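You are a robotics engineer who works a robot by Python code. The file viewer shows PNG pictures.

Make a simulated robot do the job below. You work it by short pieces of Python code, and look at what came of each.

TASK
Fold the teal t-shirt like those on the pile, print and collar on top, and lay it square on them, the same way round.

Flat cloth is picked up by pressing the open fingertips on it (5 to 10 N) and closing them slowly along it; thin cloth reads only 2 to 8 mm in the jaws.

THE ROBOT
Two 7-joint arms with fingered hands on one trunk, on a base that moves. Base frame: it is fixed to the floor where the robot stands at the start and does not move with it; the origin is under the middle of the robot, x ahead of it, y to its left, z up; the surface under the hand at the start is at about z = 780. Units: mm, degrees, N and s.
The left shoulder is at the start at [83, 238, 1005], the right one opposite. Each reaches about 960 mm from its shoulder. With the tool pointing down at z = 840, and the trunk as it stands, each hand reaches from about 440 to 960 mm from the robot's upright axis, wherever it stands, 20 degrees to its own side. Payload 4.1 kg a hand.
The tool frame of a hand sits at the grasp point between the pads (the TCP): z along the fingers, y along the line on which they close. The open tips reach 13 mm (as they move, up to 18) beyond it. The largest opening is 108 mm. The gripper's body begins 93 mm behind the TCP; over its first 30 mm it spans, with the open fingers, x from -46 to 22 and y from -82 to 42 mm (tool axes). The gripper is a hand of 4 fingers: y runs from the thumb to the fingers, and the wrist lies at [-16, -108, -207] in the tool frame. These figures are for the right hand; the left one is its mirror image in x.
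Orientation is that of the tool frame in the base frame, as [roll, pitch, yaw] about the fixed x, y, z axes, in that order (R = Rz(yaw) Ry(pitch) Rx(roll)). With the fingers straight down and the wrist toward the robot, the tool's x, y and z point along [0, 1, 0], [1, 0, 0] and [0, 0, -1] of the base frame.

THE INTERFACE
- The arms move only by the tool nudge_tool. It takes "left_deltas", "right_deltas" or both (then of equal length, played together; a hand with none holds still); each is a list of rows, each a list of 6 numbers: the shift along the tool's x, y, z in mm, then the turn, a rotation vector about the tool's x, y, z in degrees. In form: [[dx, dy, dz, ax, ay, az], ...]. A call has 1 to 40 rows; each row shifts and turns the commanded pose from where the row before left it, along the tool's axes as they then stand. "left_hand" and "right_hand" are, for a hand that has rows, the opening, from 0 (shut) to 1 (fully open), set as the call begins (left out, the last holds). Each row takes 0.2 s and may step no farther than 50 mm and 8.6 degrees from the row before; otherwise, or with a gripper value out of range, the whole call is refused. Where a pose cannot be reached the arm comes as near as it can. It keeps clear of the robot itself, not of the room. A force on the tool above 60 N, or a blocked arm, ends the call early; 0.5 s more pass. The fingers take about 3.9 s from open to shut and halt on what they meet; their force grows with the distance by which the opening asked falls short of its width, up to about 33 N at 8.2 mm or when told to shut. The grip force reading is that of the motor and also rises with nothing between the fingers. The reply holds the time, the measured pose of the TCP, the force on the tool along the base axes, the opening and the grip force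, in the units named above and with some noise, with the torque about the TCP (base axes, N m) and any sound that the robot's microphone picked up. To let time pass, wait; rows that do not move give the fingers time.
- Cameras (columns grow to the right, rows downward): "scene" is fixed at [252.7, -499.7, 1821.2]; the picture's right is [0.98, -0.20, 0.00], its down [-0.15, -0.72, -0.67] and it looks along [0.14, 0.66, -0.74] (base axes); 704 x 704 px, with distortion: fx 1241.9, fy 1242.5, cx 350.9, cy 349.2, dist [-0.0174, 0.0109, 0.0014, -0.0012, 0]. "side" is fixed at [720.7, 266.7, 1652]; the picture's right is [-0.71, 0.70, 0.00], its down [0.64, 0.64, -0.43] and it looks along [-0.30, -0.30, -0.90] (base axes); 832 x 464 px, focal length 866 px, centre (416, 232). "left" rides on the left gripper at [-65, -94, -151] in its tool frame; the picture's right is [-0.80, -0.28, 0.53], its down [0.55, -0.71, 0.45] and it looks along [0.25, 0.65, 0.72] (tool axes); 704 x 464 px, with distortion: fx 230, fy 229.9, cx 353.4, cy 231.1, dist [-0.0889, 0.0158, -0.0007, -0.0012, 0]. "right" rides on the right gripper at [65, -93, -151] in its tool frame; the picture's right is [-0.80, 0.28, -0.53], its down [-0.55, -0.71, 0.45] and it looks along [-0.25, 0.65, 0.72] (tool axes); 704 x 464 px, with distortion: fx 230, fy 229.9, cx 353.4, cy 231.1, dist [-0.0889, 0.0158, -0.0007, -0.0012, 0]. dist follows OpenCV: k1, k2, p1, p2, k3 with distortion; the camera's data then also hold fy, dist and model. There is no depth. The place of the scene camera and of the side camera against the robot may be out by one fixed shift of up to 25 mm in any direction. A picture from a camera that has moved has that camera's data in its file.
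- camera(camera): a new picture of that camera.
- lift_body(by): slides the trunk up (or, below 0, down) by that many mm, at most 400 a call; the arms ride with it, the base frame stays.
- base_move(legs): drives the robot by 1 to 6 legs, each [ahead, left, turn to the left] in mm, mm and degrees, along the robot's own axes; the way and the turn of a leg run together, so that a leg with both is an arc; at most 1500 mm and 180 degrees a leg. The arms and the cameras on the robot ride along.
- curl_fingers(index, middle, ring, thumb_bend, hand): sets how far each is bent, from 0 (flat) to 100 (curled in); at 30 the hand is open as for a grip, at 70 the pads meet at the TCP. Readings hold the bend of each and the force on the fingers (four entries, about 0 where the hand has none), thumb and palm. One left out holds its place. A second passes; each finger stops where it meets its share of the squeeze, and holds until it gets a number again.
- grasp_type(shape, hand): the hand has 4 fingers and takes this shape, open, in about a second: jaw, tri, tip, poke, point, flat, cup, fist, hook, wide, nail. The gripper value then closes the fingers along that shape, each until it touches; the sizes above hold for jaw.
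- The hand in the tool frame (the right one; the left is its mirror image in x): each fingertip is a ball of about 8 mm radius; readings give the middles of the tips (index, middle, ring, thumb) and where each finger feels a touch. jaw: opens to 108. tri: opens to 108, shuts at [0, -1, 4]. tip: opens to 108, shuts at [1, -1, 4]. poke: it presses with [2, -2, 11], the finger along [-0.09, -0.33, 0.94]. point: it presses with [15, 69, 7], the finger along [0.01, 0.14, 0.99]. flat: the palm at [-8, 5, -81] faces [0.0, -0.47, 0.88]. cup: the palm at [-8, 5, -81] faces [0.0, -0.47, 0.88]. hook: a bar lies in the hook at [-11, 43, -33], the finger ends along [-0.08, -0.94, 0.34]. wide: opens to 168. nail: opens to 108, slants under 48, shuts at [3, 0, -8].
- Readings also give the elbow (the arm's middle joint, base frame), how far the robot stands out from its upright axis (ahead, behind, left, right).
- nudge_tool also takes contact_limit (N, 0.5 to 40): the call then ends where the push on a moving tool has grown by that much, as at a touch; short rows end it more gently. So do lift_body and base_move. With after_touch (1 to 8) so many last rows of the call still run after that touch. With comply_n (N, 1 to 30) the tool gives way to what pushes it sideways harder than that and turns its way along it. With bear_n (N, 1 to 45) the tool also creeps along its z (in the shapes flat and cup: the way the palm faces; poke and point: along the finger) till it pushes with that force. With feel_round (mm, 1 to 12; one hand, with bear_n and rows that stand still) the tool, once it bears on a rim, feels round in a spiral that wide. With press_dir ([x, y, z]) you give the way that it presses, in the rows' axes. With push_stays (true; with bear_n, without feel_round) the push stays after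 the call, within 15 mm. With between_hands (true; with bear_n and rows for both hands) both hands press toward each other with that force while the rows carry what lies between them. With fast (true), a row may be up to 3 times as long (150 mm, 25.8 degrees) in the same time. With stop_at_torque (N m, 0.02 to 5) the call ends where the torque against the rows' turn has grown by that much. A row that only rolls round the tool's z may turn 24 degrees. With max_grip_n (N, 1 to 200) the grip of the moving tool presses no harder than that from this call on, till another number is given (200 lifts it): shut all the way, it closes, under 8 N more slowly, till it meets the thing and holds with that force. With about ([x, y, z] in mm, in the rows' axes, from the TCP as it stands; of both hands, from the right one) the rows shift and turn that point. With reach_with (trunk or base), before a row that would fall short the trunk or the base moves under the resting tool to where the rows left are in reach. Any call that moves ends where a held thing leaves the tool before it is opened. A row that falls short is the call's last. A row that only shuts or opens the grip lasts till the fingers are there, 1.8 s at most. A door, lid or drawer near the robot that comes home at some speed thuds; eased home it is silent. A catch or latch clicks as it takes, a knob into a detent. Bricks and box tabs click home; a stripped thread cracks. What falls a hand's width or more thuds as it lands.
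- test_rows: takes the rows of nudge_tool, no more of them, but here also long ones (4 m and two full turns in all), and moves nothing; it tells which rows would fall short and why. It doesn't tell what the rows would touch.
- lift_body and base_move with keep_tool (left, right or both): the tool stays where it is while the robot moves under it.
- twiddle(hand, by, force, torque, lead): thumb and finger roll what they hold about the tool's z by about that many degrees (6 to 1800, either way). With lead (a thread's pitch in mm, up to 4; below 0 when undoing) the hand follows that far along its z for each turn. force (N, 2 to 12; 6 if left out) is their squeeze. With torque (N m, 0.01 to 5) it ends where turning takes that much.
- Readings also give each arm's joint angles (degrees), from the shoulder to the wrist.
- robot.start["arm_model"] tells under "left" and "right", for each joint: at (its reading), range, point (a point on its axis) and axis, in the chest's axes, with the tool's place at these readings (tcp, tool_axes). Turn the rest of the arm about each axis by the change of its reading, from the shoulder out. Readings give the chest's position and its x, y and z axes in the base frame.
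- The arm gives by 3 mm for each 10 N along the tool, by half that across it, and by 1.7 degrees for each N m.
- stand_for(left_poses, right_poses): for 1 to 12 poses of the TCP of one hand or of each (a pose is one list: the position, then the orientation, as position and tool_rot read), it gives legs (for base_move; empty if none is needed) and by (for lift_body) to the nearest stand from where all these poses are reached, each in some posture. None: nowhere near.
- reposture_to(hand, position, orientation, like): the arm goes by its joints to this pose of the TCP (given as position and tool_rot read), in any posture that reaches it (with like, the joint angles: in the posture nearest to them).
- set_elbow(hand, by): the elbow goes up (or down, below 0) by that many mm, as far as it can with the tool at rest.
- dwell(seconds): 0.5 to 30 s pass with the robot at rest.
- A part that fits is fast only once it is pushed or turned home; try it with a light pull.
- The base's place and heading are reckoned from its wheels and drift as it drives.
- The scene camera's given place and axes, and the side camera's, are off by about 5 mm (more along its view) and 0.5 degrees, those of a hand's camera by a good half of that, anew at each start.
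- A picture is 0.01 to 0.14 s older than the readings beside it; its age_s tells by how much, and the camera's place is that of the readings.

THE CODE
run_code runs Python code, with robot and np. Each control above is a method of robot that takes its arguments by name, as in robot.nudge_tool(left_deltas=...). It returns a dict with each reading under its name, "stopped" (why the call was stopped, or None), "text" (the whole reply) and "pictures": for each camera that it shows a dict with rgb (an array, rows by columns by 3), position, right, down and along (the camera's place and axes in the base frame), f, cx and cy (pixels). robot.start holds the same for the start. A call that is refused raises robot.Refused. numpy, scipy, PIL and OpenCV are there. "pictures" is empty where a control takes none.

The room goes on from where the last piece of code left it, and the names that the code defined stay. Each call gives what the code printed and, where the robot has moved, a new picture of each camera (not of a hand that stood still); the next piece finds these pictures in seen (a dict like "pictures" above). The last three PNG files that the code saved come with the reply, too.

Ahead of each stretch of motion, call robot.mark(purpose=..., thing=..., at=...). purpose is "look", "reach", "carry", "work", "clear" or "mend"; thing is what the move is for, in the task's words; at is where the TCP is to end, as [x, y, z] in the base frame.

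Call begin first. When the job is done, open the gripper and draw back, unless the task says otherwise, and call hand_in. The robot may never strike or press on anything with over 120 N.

Request:
begin()

```text
The code runs in /workdir/runs/start0.
time_s: 0.0
left_position: [529.2, 418.5, 995.9]
left_tool_rot: [180.0, 0.0, 90.0]
left_force: [0.0, 0.0, 0.0]
left_wrist_torque: [0.0, 0.0, 0.0]
left_gripper_width: 107.4
left_gripper_force: 0.0
left_shape: jaw
left_bend: [30.0, 30.0, 30.0, 30.0]
left_finger forces: [0.1, 0.0, 0.1, 0.1, 0.0, 0.1]
left_fingertips: [[-9.0, 61.2, 3.3], [9.1, 61.7, 3.5], [27.2, 61.4, -0.6], [6.9, -61.0, 2.1]]
left_joint angles: [35.2, 80.6, 4.0, 127.7, 80.1, -98.5, 45.9]
left_elbow: [206.0, 602.0, 991.0]
right_position: [637.1, -83.5, 1058.5]
right_tool_rot: [-179.9, 0.0, 90.0]
right_force: [0.0, 0.0, 0.0]
right_wrist_torque: [0.0, 0.0, 0.0]
right_gripper_width: 107.8
right_gripper_force: 0.1
right_shape: jaw
right_bend: [30.0, 30.0, 30.0, 30.0]
right_finger forces: [0.1, 0.0, 0.1, 0.0, 0.1, 0.0]
right_fingertips: [[9.0, 60.5, 3.7], [-9.4, 62.3, 3.7], [-27.4, 62.3, -0.3], [-7.7, -61.2, 1.4]]
right_joint angles: [101.1, 51.8, -57.6, 88.0, -103.7, 94.4, -123.7]
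right_elbow: [412.0, -394.0, 1160.0]
trunk travel left (down, up): [-508.0, 432.0]
robot x, y, heading: [-2.3, -0.2, -0.0]
stands out: [720.0, 290.0, 680.0, 470.0]
chest position: [3.8, 1.2, 1000.8]
chest axes: [[1.0, 0.0, -0.0038], [0.0, 1.0, -0.0012], [0.0038, 0.0012, 1.0]]
at 0 s; pictures: scene, right, left, side
```

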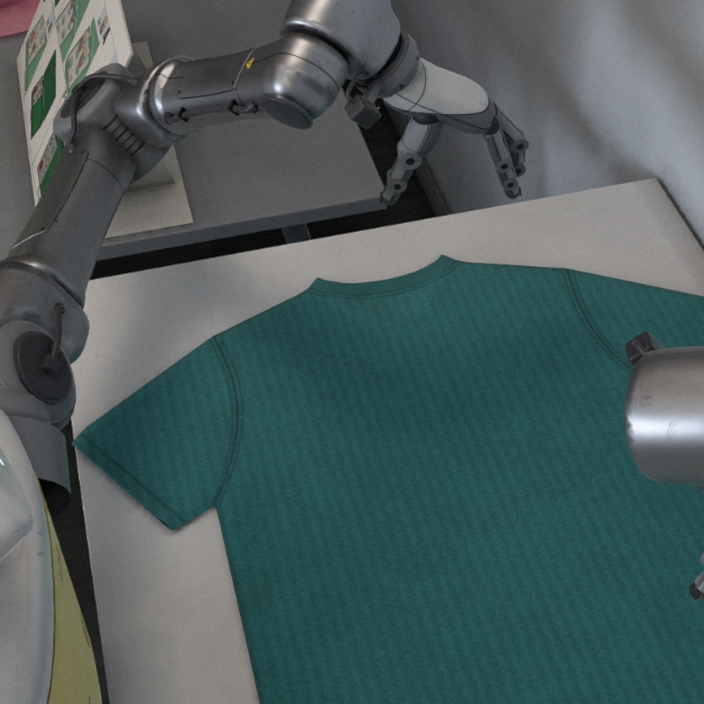

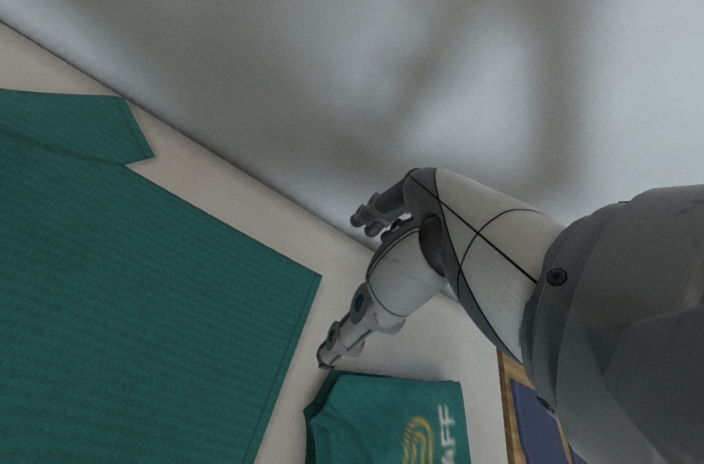

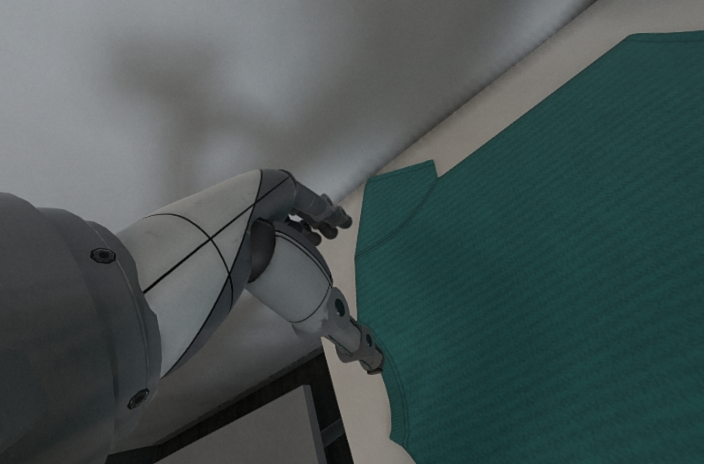

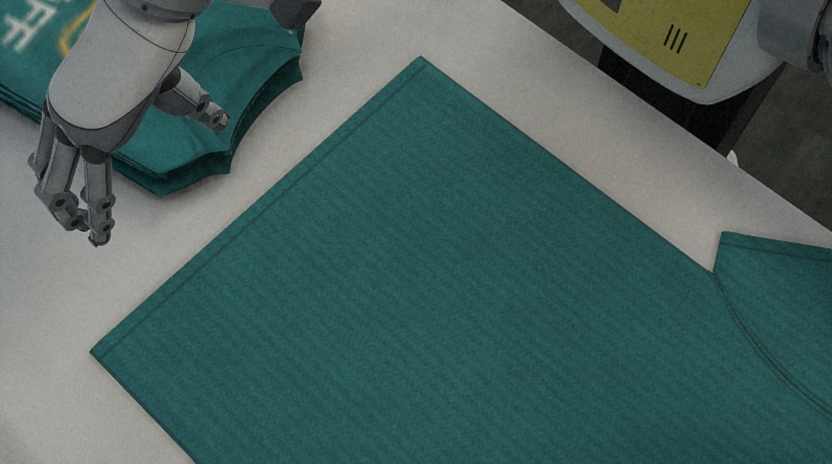

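```python
import numpy as np, cv2, json
from PIL import Image
S=robot.start
print(S.keys())
for k,v in S['pictures'].items():
    print(k,{a:(b if a!='rgb' else b.shape) for a,b in v.items()})
print(json.dumps(S['arm_model'],default=lambda o:np.array(o).tolist()))
def proj(c,P):
    P=np.asarray(P,float); d=P-np.array(c['position'],float)
    x=d@np.array(c['right']);y=d@np.array(c['down']);z=d@np.array(c['along'])
    z=np.where(z>1,z,np.nan)
    x=x/z;y=y/z
    k=c.get('dist')
    if k is not None:
        r2=x*x+y*y
        rad=1+k[0]*r2+k[1]*r2*r2+k[4]*r2**3
        x,y=x*rad+2*k[2]*x*y+k[3]*(r2+2*x*x), y*rad+k[2]*(r2+2*y*y)+2*k[3]*x*y
    return np.stack([x*c['f']+c['cx'],y*c.get('fy',c['f'])+c['cy']],-1)
def ray(c,uv):
    K=np.array([[c['f'],0,c['cx']],[0,c.get('fy',c['f']),c['cy']],[0,0,1.]])
    k=np.array(c.get('dist') if c.get('dist') is not None else [0,0,0,0,0],float)
    p=cv2.undistortPointsIter(np.array(uv,float).reshape(-1,1,2),K,k,None,None,(3,100,1e-9)).reshape(-1,2)
    d=p[:,:1]*np.array(c['right'])+p[:,1:]*np.array(c['down'])+np.array(c['along'])
    return d
def bp(c,uv,z=780):
    d=ray(c,uv);o=np.array(c['position'],float)
    return o+d*((z-o[2])/d[:,2:3])
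def ortho(c,z=780,xr=(150,1150),yr=(-750,700),s=1.0,grid=True,gain=1.4):
    # up = +x, left=+y
    xs=np.arange(xr[1],xr[0],-1/s);ys=np.arange(yr[1],yr[0],-1/s)
    Y,X=np.meshgrid(ys,xs)
    uv=proj(c,np.stack([X,Y,np.full_like(X,z)],-1))
    uv=np.nan_to_num(uv,nan=-10).clip(-1e4,1e4).astype(np.float32)
    im=cv2.remap(np.ascontiguousarray(c['rgb']),uv[...,0],uv[...,1],cv2.INTER_CUBIC)
    im=np.clip(im.astype(float)*gain,0,255).astype(np.uint8)
    if grid:
        ov=im.copy()
        for x in range(int(np.ceil(xr[0]/100))*100,int(xr[1]),100):
            r=int(round((xr[1]-x)*s));cv2.line(ov,(0,r),(im.shape[1],r),(255,255,0),1);cv2.putText(im,str(x),(2,r-2),0,0.45,(255,60,60),1)
        for y in range(int(np.ceil(yr[0]/100))*100,int(yr[1]),100):
            q=int(round((yr[1]-y)*s));cv2.line(ov,(q,0),(q,im.shape[0]),(255,255,0),1);cv2.putText(im,str(y),(q+2,12),0,0.45,(255,60,60),1)
        im=cv2.addWeighted(ov,0.3,im,0.7,0)
    return im
def save(n,im): Image.fromarray(im).save(n)
P0=S['pictures']
for k in ['scene','side','right']:
    save('o_%s.png'%k,ortho(P0[k]))
```

```text
dict_keys(['stopped', 'text', 'time_s', 'left_position', 'left_tool_rot', 'left_force', 'left_wrist_torque', 'left_gripper_width', 'left_gripper_force', 'left_shape', 'left_bend', 'left_finger forces', 'left_fingertips', 'left_joint angles', 'left_elbow', 'right_position', 'right_tool_rot', 'right_force', 'right_wrist_torque', 'right_gripper_width', 'right_gripper_force', 'right_shape', 'right_bend', 'right_finger forces', 'right_fingertips', 'right_joint angles', 'right_elbow', 'trunk travel left (down, up)', 'robot x, y, heading', 'stands out', 'chest position', 'chest axes', 'pictures', 'arm_model'])
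scene {'position': array([ 252.7, -499.7, 1821.2]), 'right': array([ 0.9796, -0.2011,  0.    ]), 'down': array([-0.1484, -0.7232, -0.6745]), 'along': array([ 0.1356,  0.6607, -0.7383]), 'f': 1241.9, 'cx': 350.9, 'cy': 349.2, 'fy': 1242.5, 'dist': array([-0.0174,  0.0109,  0.0014, -0.0012,  0.    ]), 'model': 'radial', 'age_s': 0.091, 'rgb': (704, 704, 3)}
right {'position': array([ 544.1,  -17.8, 1209.9]), 'right': array([ 0.2846, -0.7967,  0.5332]), 'down': array([-0.7078, -0.5497, -0.4436]), 'along': array([ 0.6465, -0.2511, -0.7204]), 'f': 230.0, 'cx': 353.4, 'cy': 231.1, 'fy': 229.9, 'dist': array([-0.0889,  0.0158, -0.0007, -0.0012,  0.    ]), 'model': 'radial', 'age_s': 0.09, 'rgb': (464, 704, 3)}
left {'position': array([ 435.4,  352.8, 1147.8]), 'right': array([-0.2849, -0.7987, -0.53  ]), 'down': array([-0.7061,  0.5488, -0.4475]), 'along': array([ 0.6484,  0.2468, -0.7203]), 'f': 230.0, 'cx': 353.4, 'cy': 231.1, 'fy': 229.9, 'dist': array([-0.0889,  0.0158, -0.0007, -0.0012,  0.    ]), 'model': 'radial', 'age_s': 0.107, 'rgb': (464, 704, 3)}
side {'position': array([ 720.7,  266.7, 1652. ]), 'right': array([-0.7113,  0.7029,  0.    ]), 'down': array([ 0.6351,  0.6426, -0.4286]), 'along': array([-0.3012, -0.3048, -0.9035]), 'f': 865.8, 'cx': 416.0, 'cy': 232.0, 'age_s': 0.102, 'rgb': (464, 832, 3)}
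{"left": {"at": [35.24, 80.57, 3.97, 127.65, 80.07, -98.46, 45.9], "range": [[-66.0, 170.0], [-23.0, 147.0], [-147.0, 147.0], [2.0, 144.0], [-164.0, 164.0], [-115.0, 115.0], [-172.0, 172.0]], "point": [[66.2, 164.4, 0.8], [78.7, 236.8, 4.7], [108.4, 347.4, -4.9], [202.3, 600.4, -7.9], [272.0, 546.2, 58.2], [411.7, 431.8, 206.6], [445.2, 431.9, 162.9]], "axis": [[0.0011, -0.955, -0.2967], [0.8146, -0.1712, 0.5542], [-0.2588, -0.9623, 0.0832], [0.5742, -0.2226, -0.7879], [-0.4568, 0.7115, -0.5339], [-0.5702, -0.6949, -0.4382], [-0.6081, -0.0015, 0.7938]], "slides": [false, false, false, false, false, false, false], "tcp": [521.6, 416.0, 0.5], "tool_axes": [[0.0002, 1.0, 0.0021], [1.0, -0.0002, 0.0079], [0.0079, 0.0021, -1.0]]}, "right": {"at": [101.1, 51.75, -57.58, 88.02, -103.68, 94.44, -123.71], "range": [[-66.0, 170.0], [-23.0, 147.0], [-147.0, 147.0], [2.0, 144.0], [-164.0, 164.0], [-115.0, 115.0], [-172.0, 172.0]], "point": [[66.2, -166.9, 0.4], [87.4, -232.9, 25.1], [180.1, -289.8, 62.1], [407.9, -395.9, 160.5], [474.4, -324.9, 212.3], [519.5, -102.6, 269.0], [552.9, -102.6, 225.2]], "axis": [[-0.0011, -0.9557, 0.2943], [0.1961, -0.2888, -0.9371], [0.8068, -0.4956, 0.3216], [-0.4643, -0.1953, 0.8639], [0.393, 0.8287, 0.3986], [-0.6614, 0.5559, -0.5036], [0.6065, 0.0014, -0.795]], "slides": [false, false, false, false, false, false, false], "tcp": [629.0, -86.1, 62.7], "tool_axes": [[0.0, 1.0, 0.0018], [1.0, -0.0001, 0.0059], [0.0059, 0.0018, -1.0]]}}
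at 0 s; pictures: o_scene.png, o_side.png, o_right.png
```

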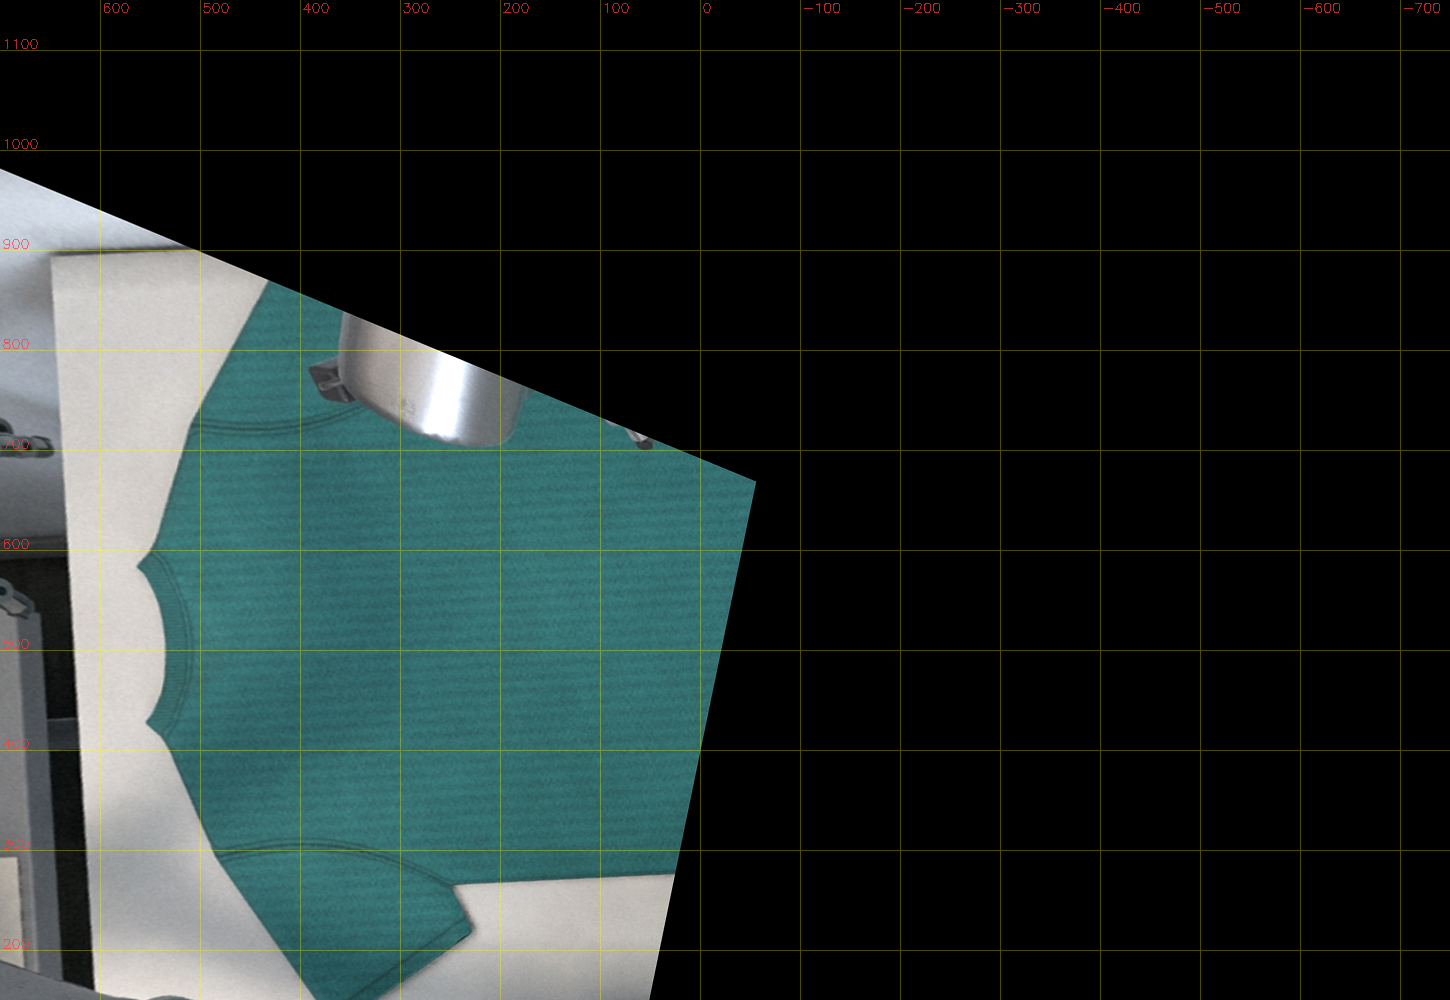

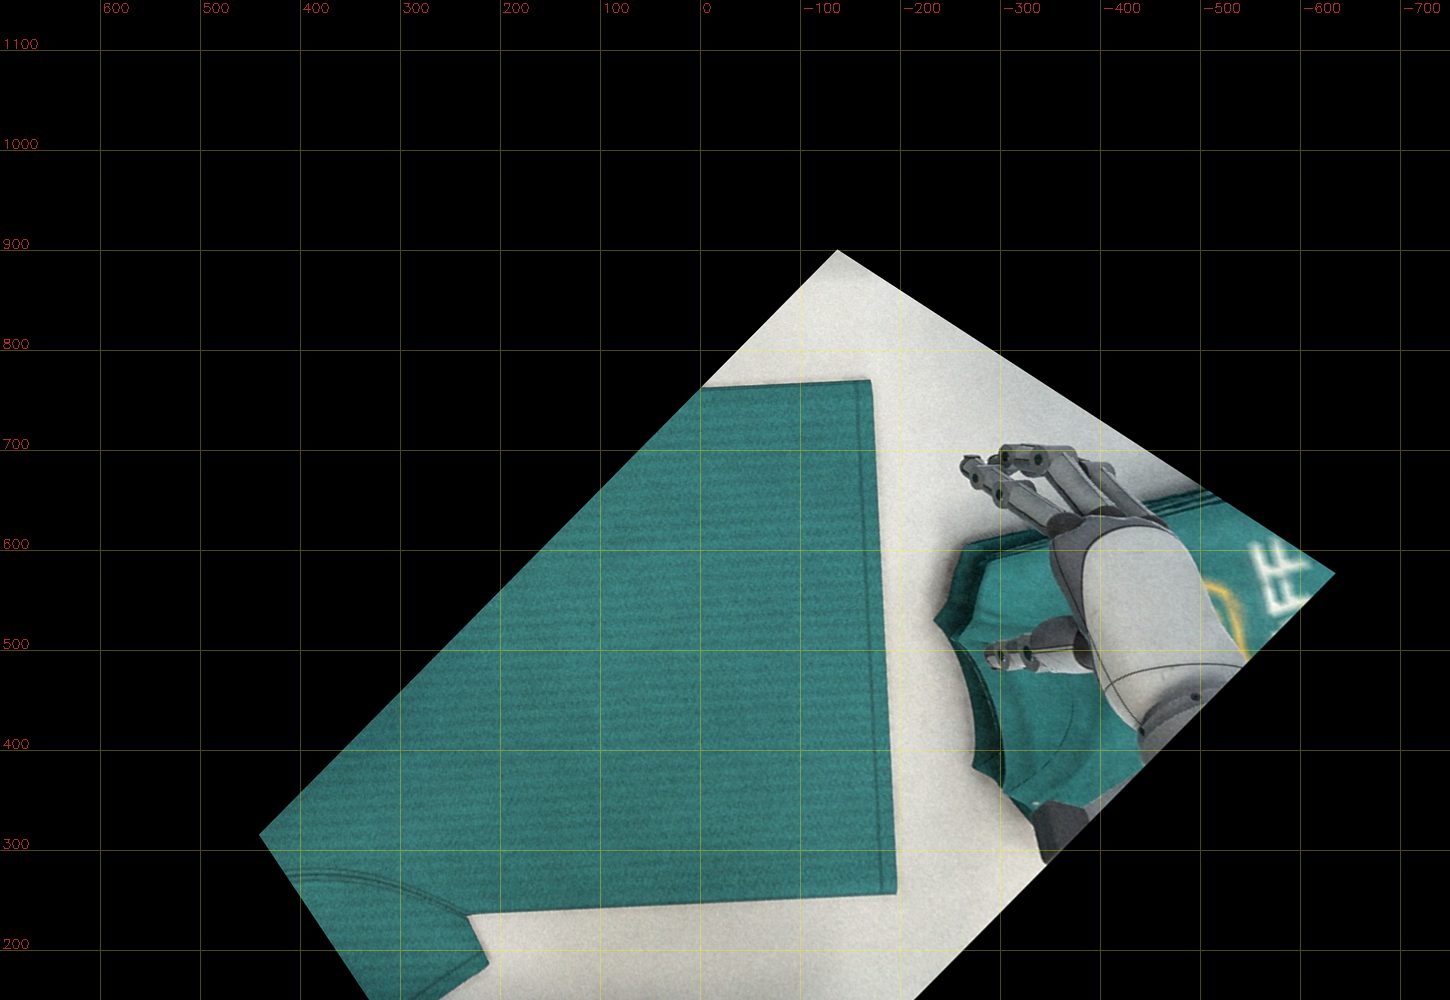

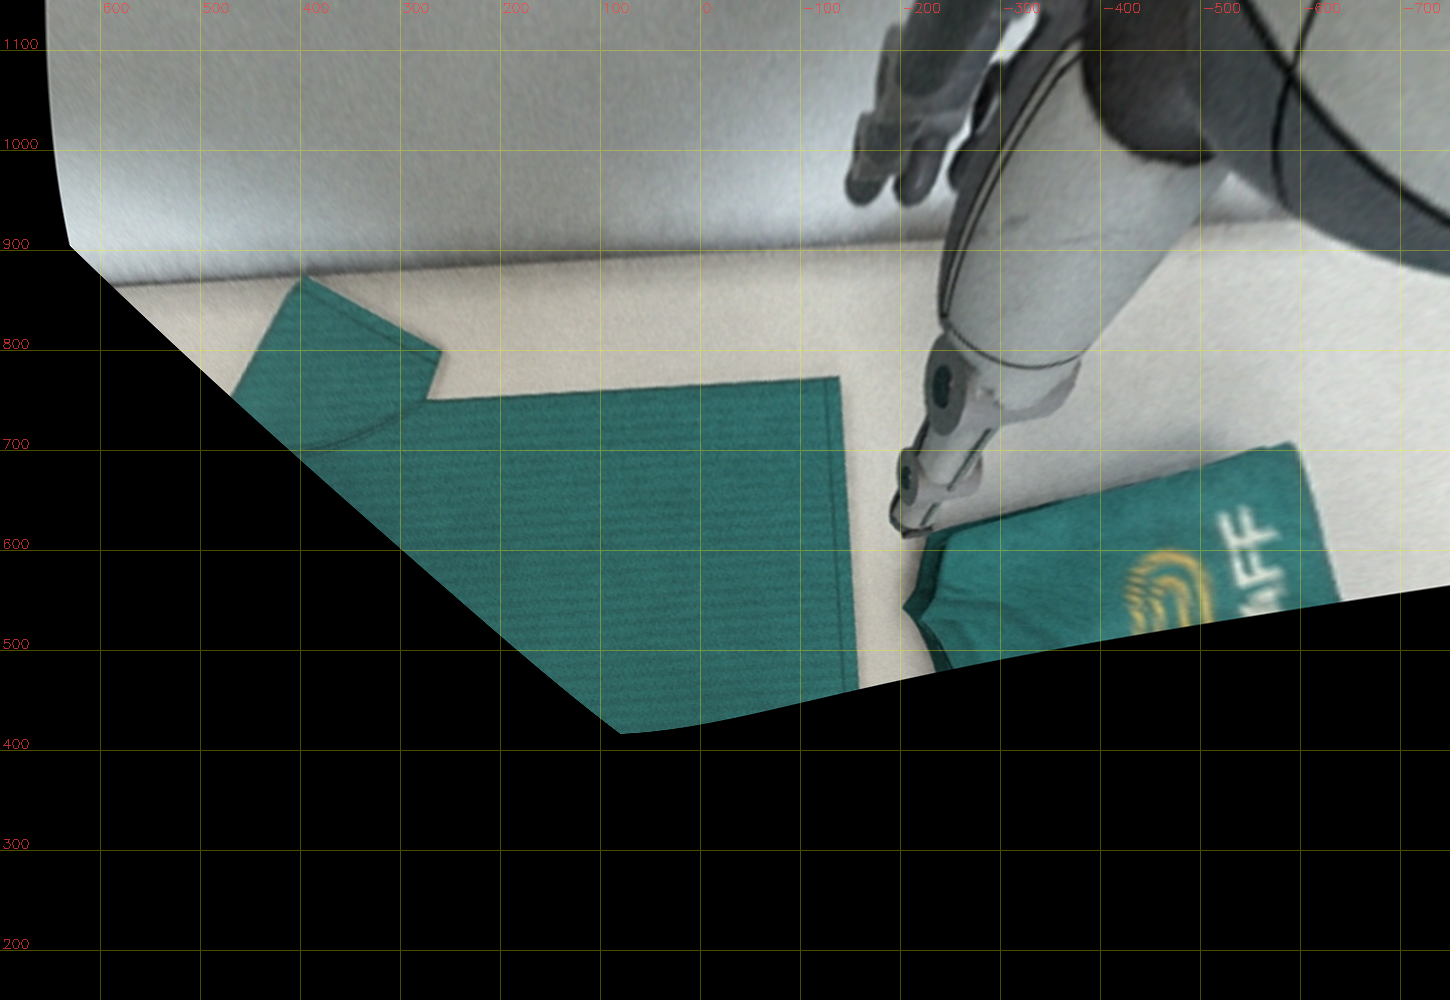

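```python
save('o_left.png',ortho(P0['left'],xr=(50,1050)))
def crop(c,x0,y0,x1,y1,s=4,gain=1.5):
    im=c['rgb'][y0:y1,x0:x1]
    im=cv2.resize(im,None,fx=s,fy=s,interpolation=cv2.INTER_CUBIC)
    return np.clip(im*gain,0,255).astype(np.uint8)
save('c1.png',crop(P0['side'],0,0,340,230,4,1.8))
save('c2.png',crop(P0['scene'],0,0,260,300,4,1.4))
```

```text
at 0 s; pictures: o_left.png, c1.png, c2.png
```

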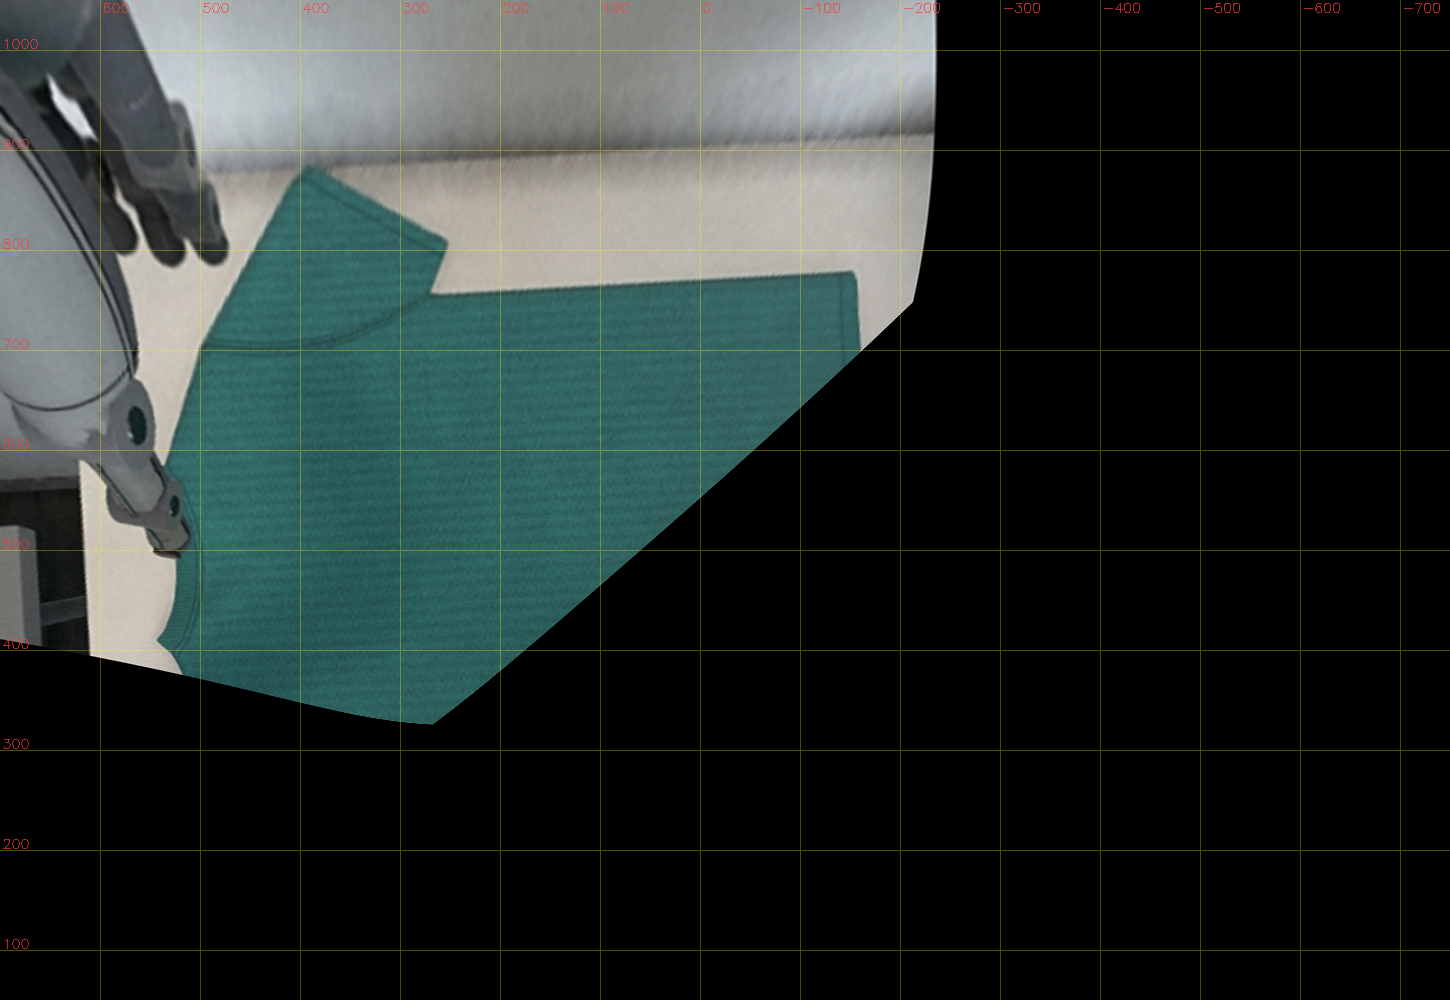

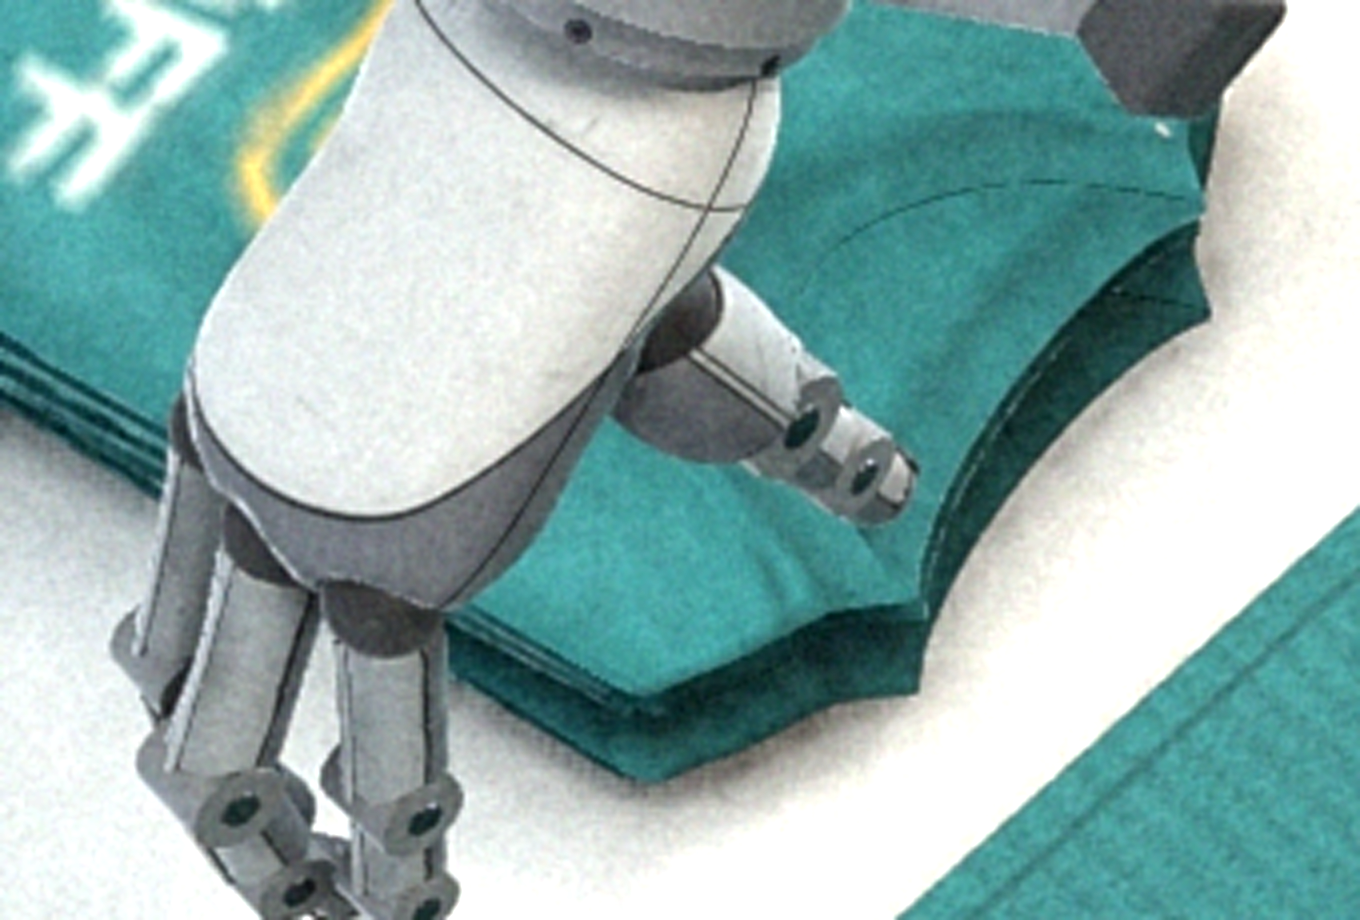

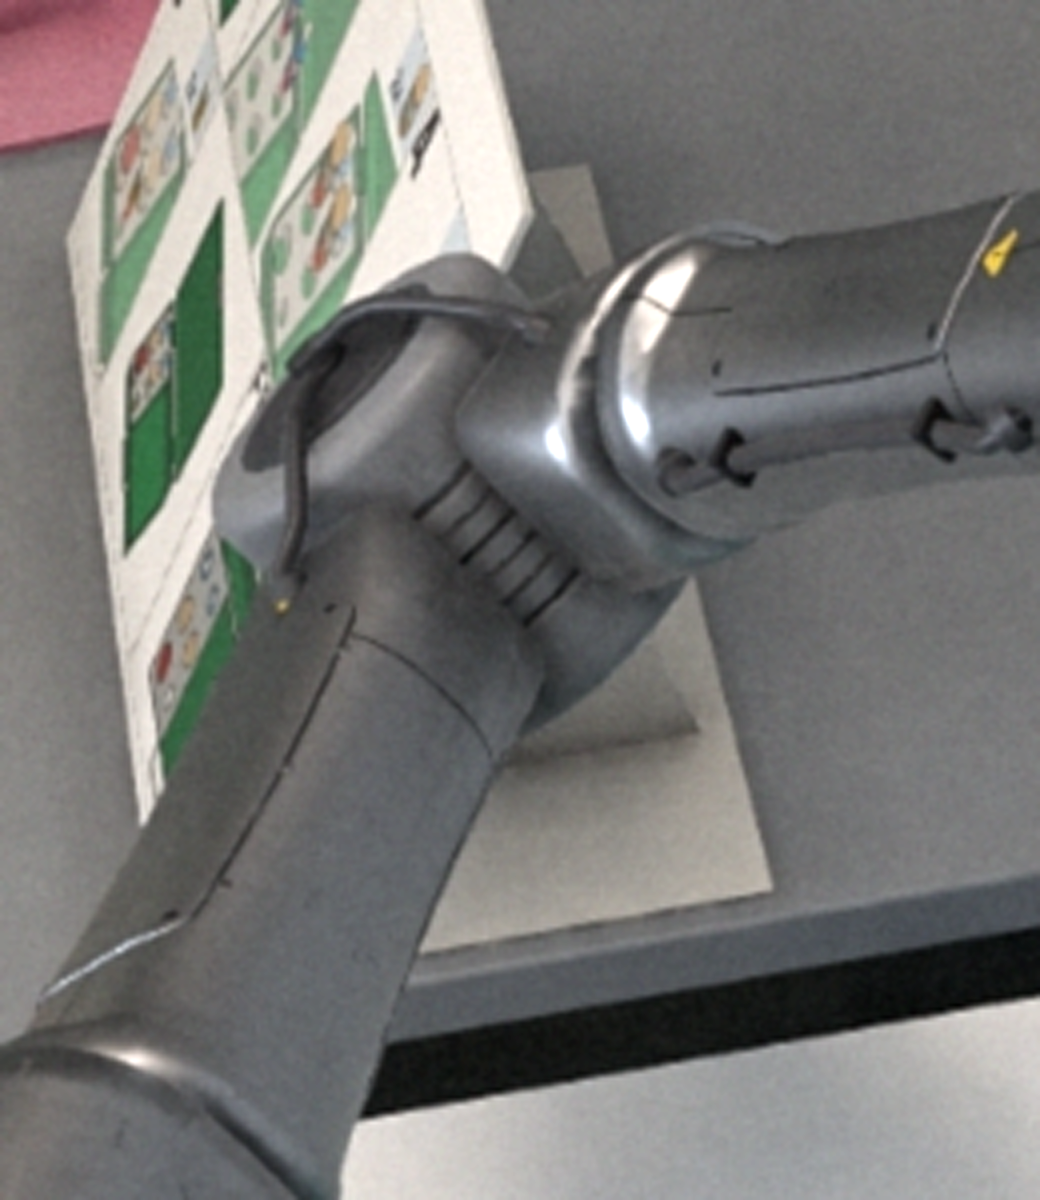

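```python
def snap(name,n=4):
    cs=[robot.camera(camera=name)['pictures'][name] for i in range(n)]
    c=dict(cs[-1]); c['rgb']=np.mean([k['rgb'].astype(float) for k in cs],0).round().astype(np.uint8)
    return c
A0={k:snap(k,4) for k in ['scene','side','left','right']}
def tiles(c,pts,r=14,s=10,gain=1.8,cols=5):
    out=[]
    for (n,(u,v)) in pts.items():
        u0=int(round(u));v0=int(round(v))
        im=cv2.copyMakeBorder(c['rgb'],r,r,r,r,cv2.BORDER_CONSTANT)[v0:v0+2*r+1,u0:u0+2*r+1]
        im=np.clip(cv2.resize(im,None,fx=s,fy=s,interpolation=cv2.INTER_CUBIC)*gain,0,255).astype(np.uint8)
        p=(int((u-u0+r+.5)*s),int((v-v0+r+.5)*s))
        cv2.drawMarker(im,p,(255,0,0),cv2.MARKER_CROSS,14,1)
        cv2.putText(im,'%s %.1f %.1f'%(n,u,v),(3,14),0,0.5,(255,0,255),1)
        out.append(im)
    return out
def sheet(ts,cols=5):
    ts=list(ts)
    while len(ts)%cols: ts.append(np.zeros_like(ts[0]))
    return np.vstack([np.hstack(ts[i:i+cols]) for i in range(0,len(ts),cols)])
obs={'scene':{'nArm':(216,507),'nSlLo':(174,530),'nSlHi':(73,443),'nCol':(318,277),'fCol':(442,254),'fSh':(570,268),'nSh':(216,335),'tab':(655,177)},
'side':{'nArm':(713,271),'nSlLo':(722,232),'nHem':(421,56),'fHem':(89,351),'pCol':(230,173),'pSh':(162,196)},
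'left':{'fArm':(438,177),'fSlLo':(433,160),'fHem':(631,34),'nCol':(390,438),'fSh':(356,259),'fSlHi':(368,178)},
'right':{'fArm':(125,164),'fSlLo':(155,156),'fHem':(321,275),'fSlHi':(123,97),'pCol':(303,410),'pSh':(331,370)}}
ts=[]
for k in obs: ts+=tiles(A0[k],obs[k])
save('t.png',sheet(ts,5))
```

```text
at 0 s; pictures: t.png
```

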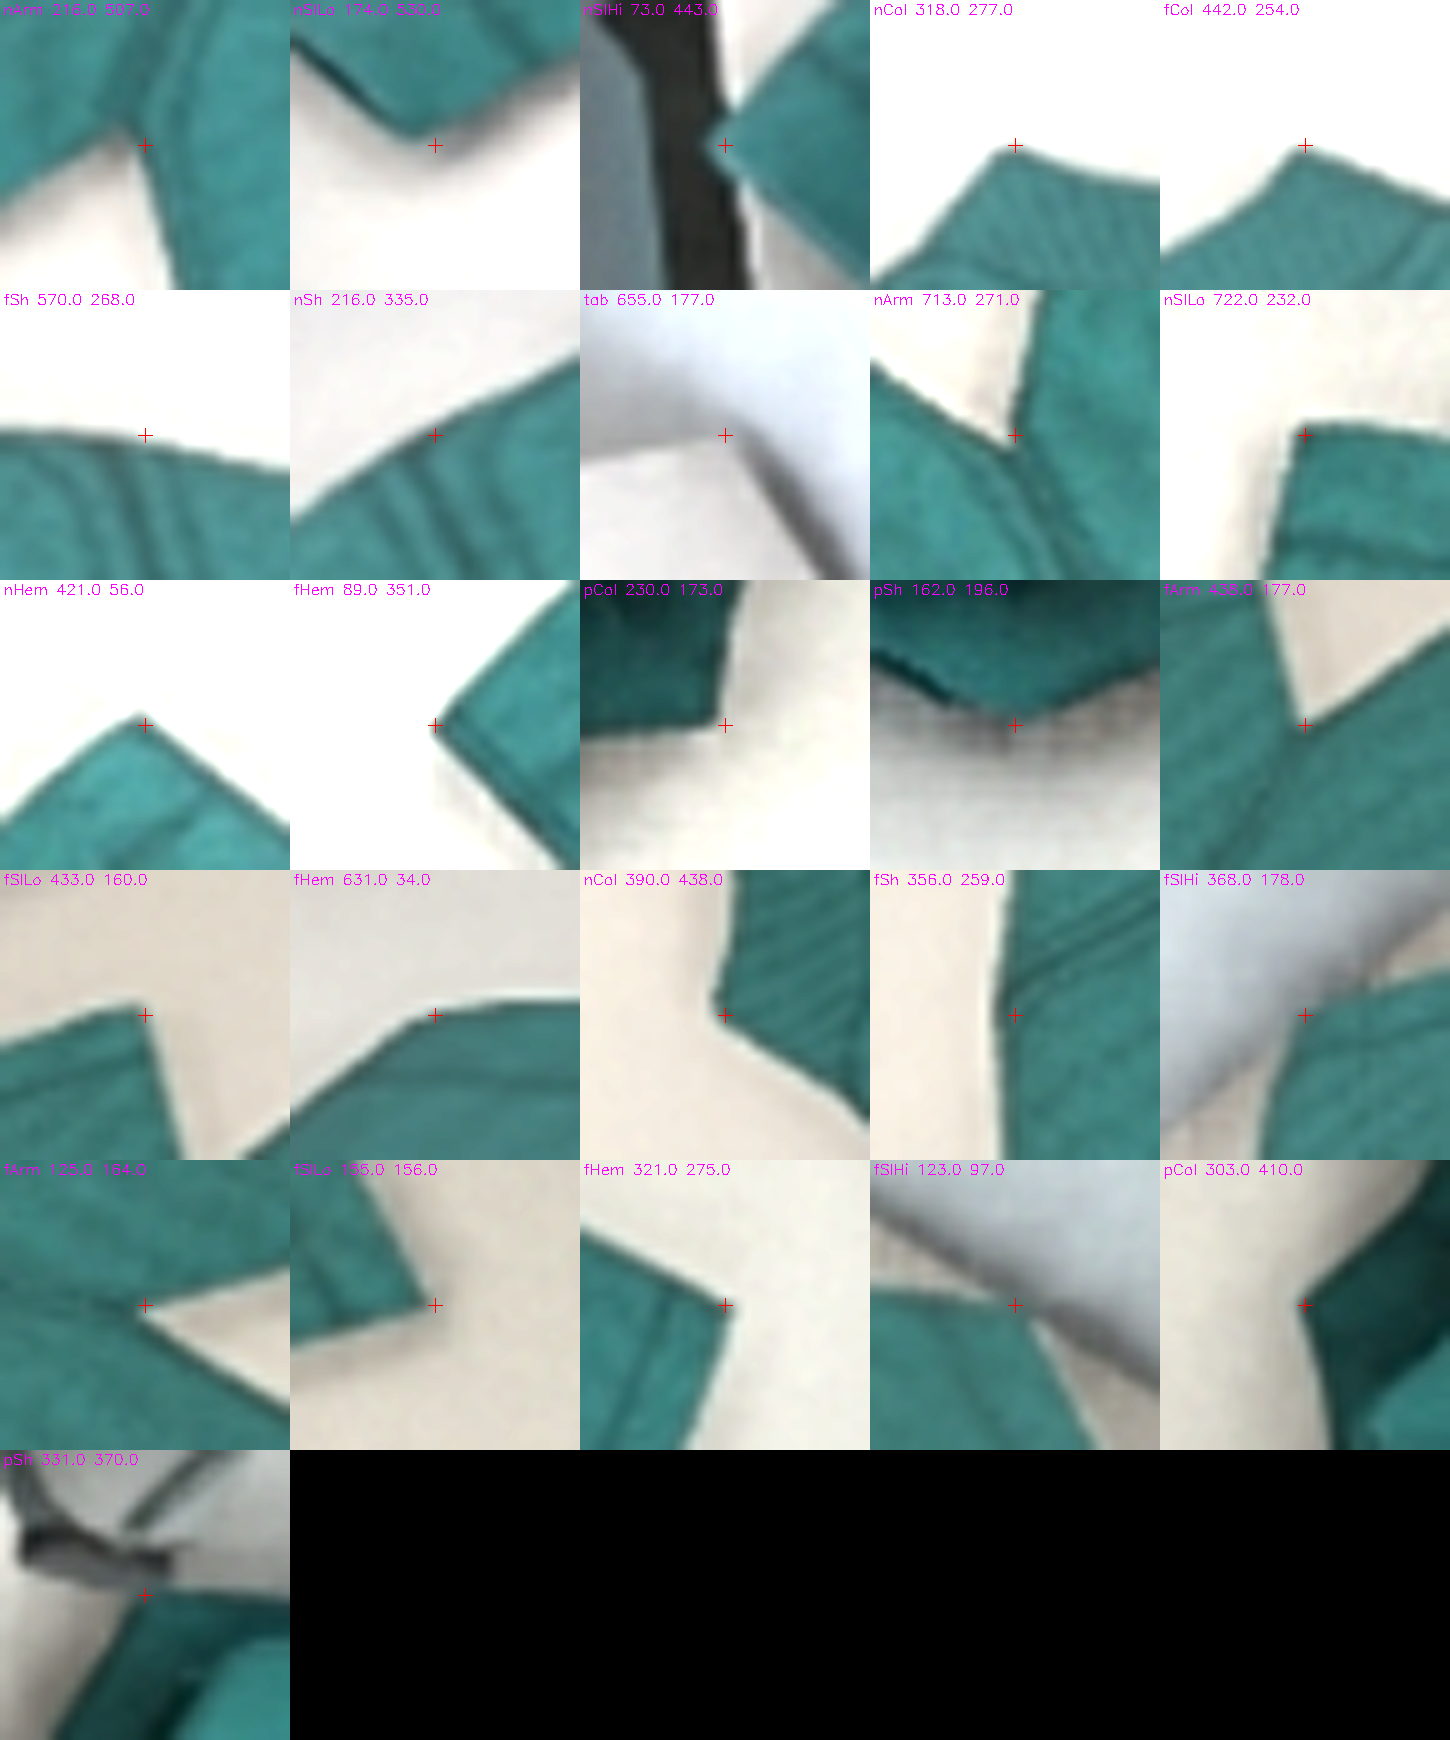

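```python
from scipy.spatial.transform import Rotation as Ro
from scipy.optimize import least_squares
obs={'scene':{'nArm':(214.2,505),'nSlLo':(171.7,529.8),'nSlHi':(71,443),'nCol':(317,276.8),'fCol':(441.5,254),'fSh':(567.5,268),'nSh':(214,336),'tab':(656,176.5)},
'side':{'nArm':(712.3,272.8),'nSlLo':(721,231),'nHem':(420.6,54.8),'fHem':(88.3,351.3),'pCol':(229,173),'pSh':(162,195.6)},
'left':{'fArm':(438,177.7),'fSlLo':(432.6,158.6),'fHem':(630,34),'nCol':(388.4,437.6),'fSh':(354.6,257.5),'fSlHi':(367.4,177.6)},
'right':{'fArm':(124,164.6),'fSlLo':(154.6,156),'fHem':(322,275),'fSlHi':(124,97.5),'pCol':(302.2,410),'pSh':(330.3,370)}}
def Rm(rot): return Ro.from_euler('xyz',rot,degrees=True).as_matrix()
def tipsb(r,h): return np.array(r[h+'_position'])+np.array(r[h+'_fingertips'])@Rm(r[h+'_tool_rot']).T
tl=tipsb(S,'left');tr=tipsb(S,'right')
print(proj(A0['scene'],tl),proj(A0['side'],tr),proj(A0['scene'],tr),proj(A0['left'],tl),proj(A0['right'],tr))
ts=tiles(A0['scene'],{str(i):p for i,p in enumerate(proj(A0['scene'],tl))},r=35,s=5,gain=1.5)+tiles(A0['side'],{str(i):p for i,p in enumerate(proj(A0['side'],tr))},r=35,s=5,gain=1.5)+tiles(A0['left'],{str(i):p for i,p in enumerate(proj(A0['left'],tl))},r=35,s=5,gain=1.5)+tiles(A0['right'],{str(i):p for i,p in enumerate(proj(A0['right'],tr))},r=35,s=5,gain=1.5)
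save('t.png',sheet(ts,4))
```

```text
[[496.74690351 202.51361914]
 [492.26506379 191.1996754 ]
 [487.45650597 176.97370368]
 [375.74282502 207.3830556 ]] [[118.72442055 261.37585486]
 [102.25429546 247.04739481]
 [ 86.48122896 229.52333032]
 [229.60343166 147.91371294]] [[828.68296749 545.39585757]
 [842.49071433 566.0321163 ]
 [855.77585145 584.18056456]
 [681.82849846 592.29473615]] [[346.09220174 222.08214715]
 [331.84150838 231.88679707]
 [315.6657322  240.07589806]
 [374.56792865 358.34335687]] [[359.62742102 222.29914017]
 [374.5501745  231.31369318]
 [390.59213991 239.30287041]
 [332.48503854 359.28383935]]
at 0 s; pictures: t.png
```

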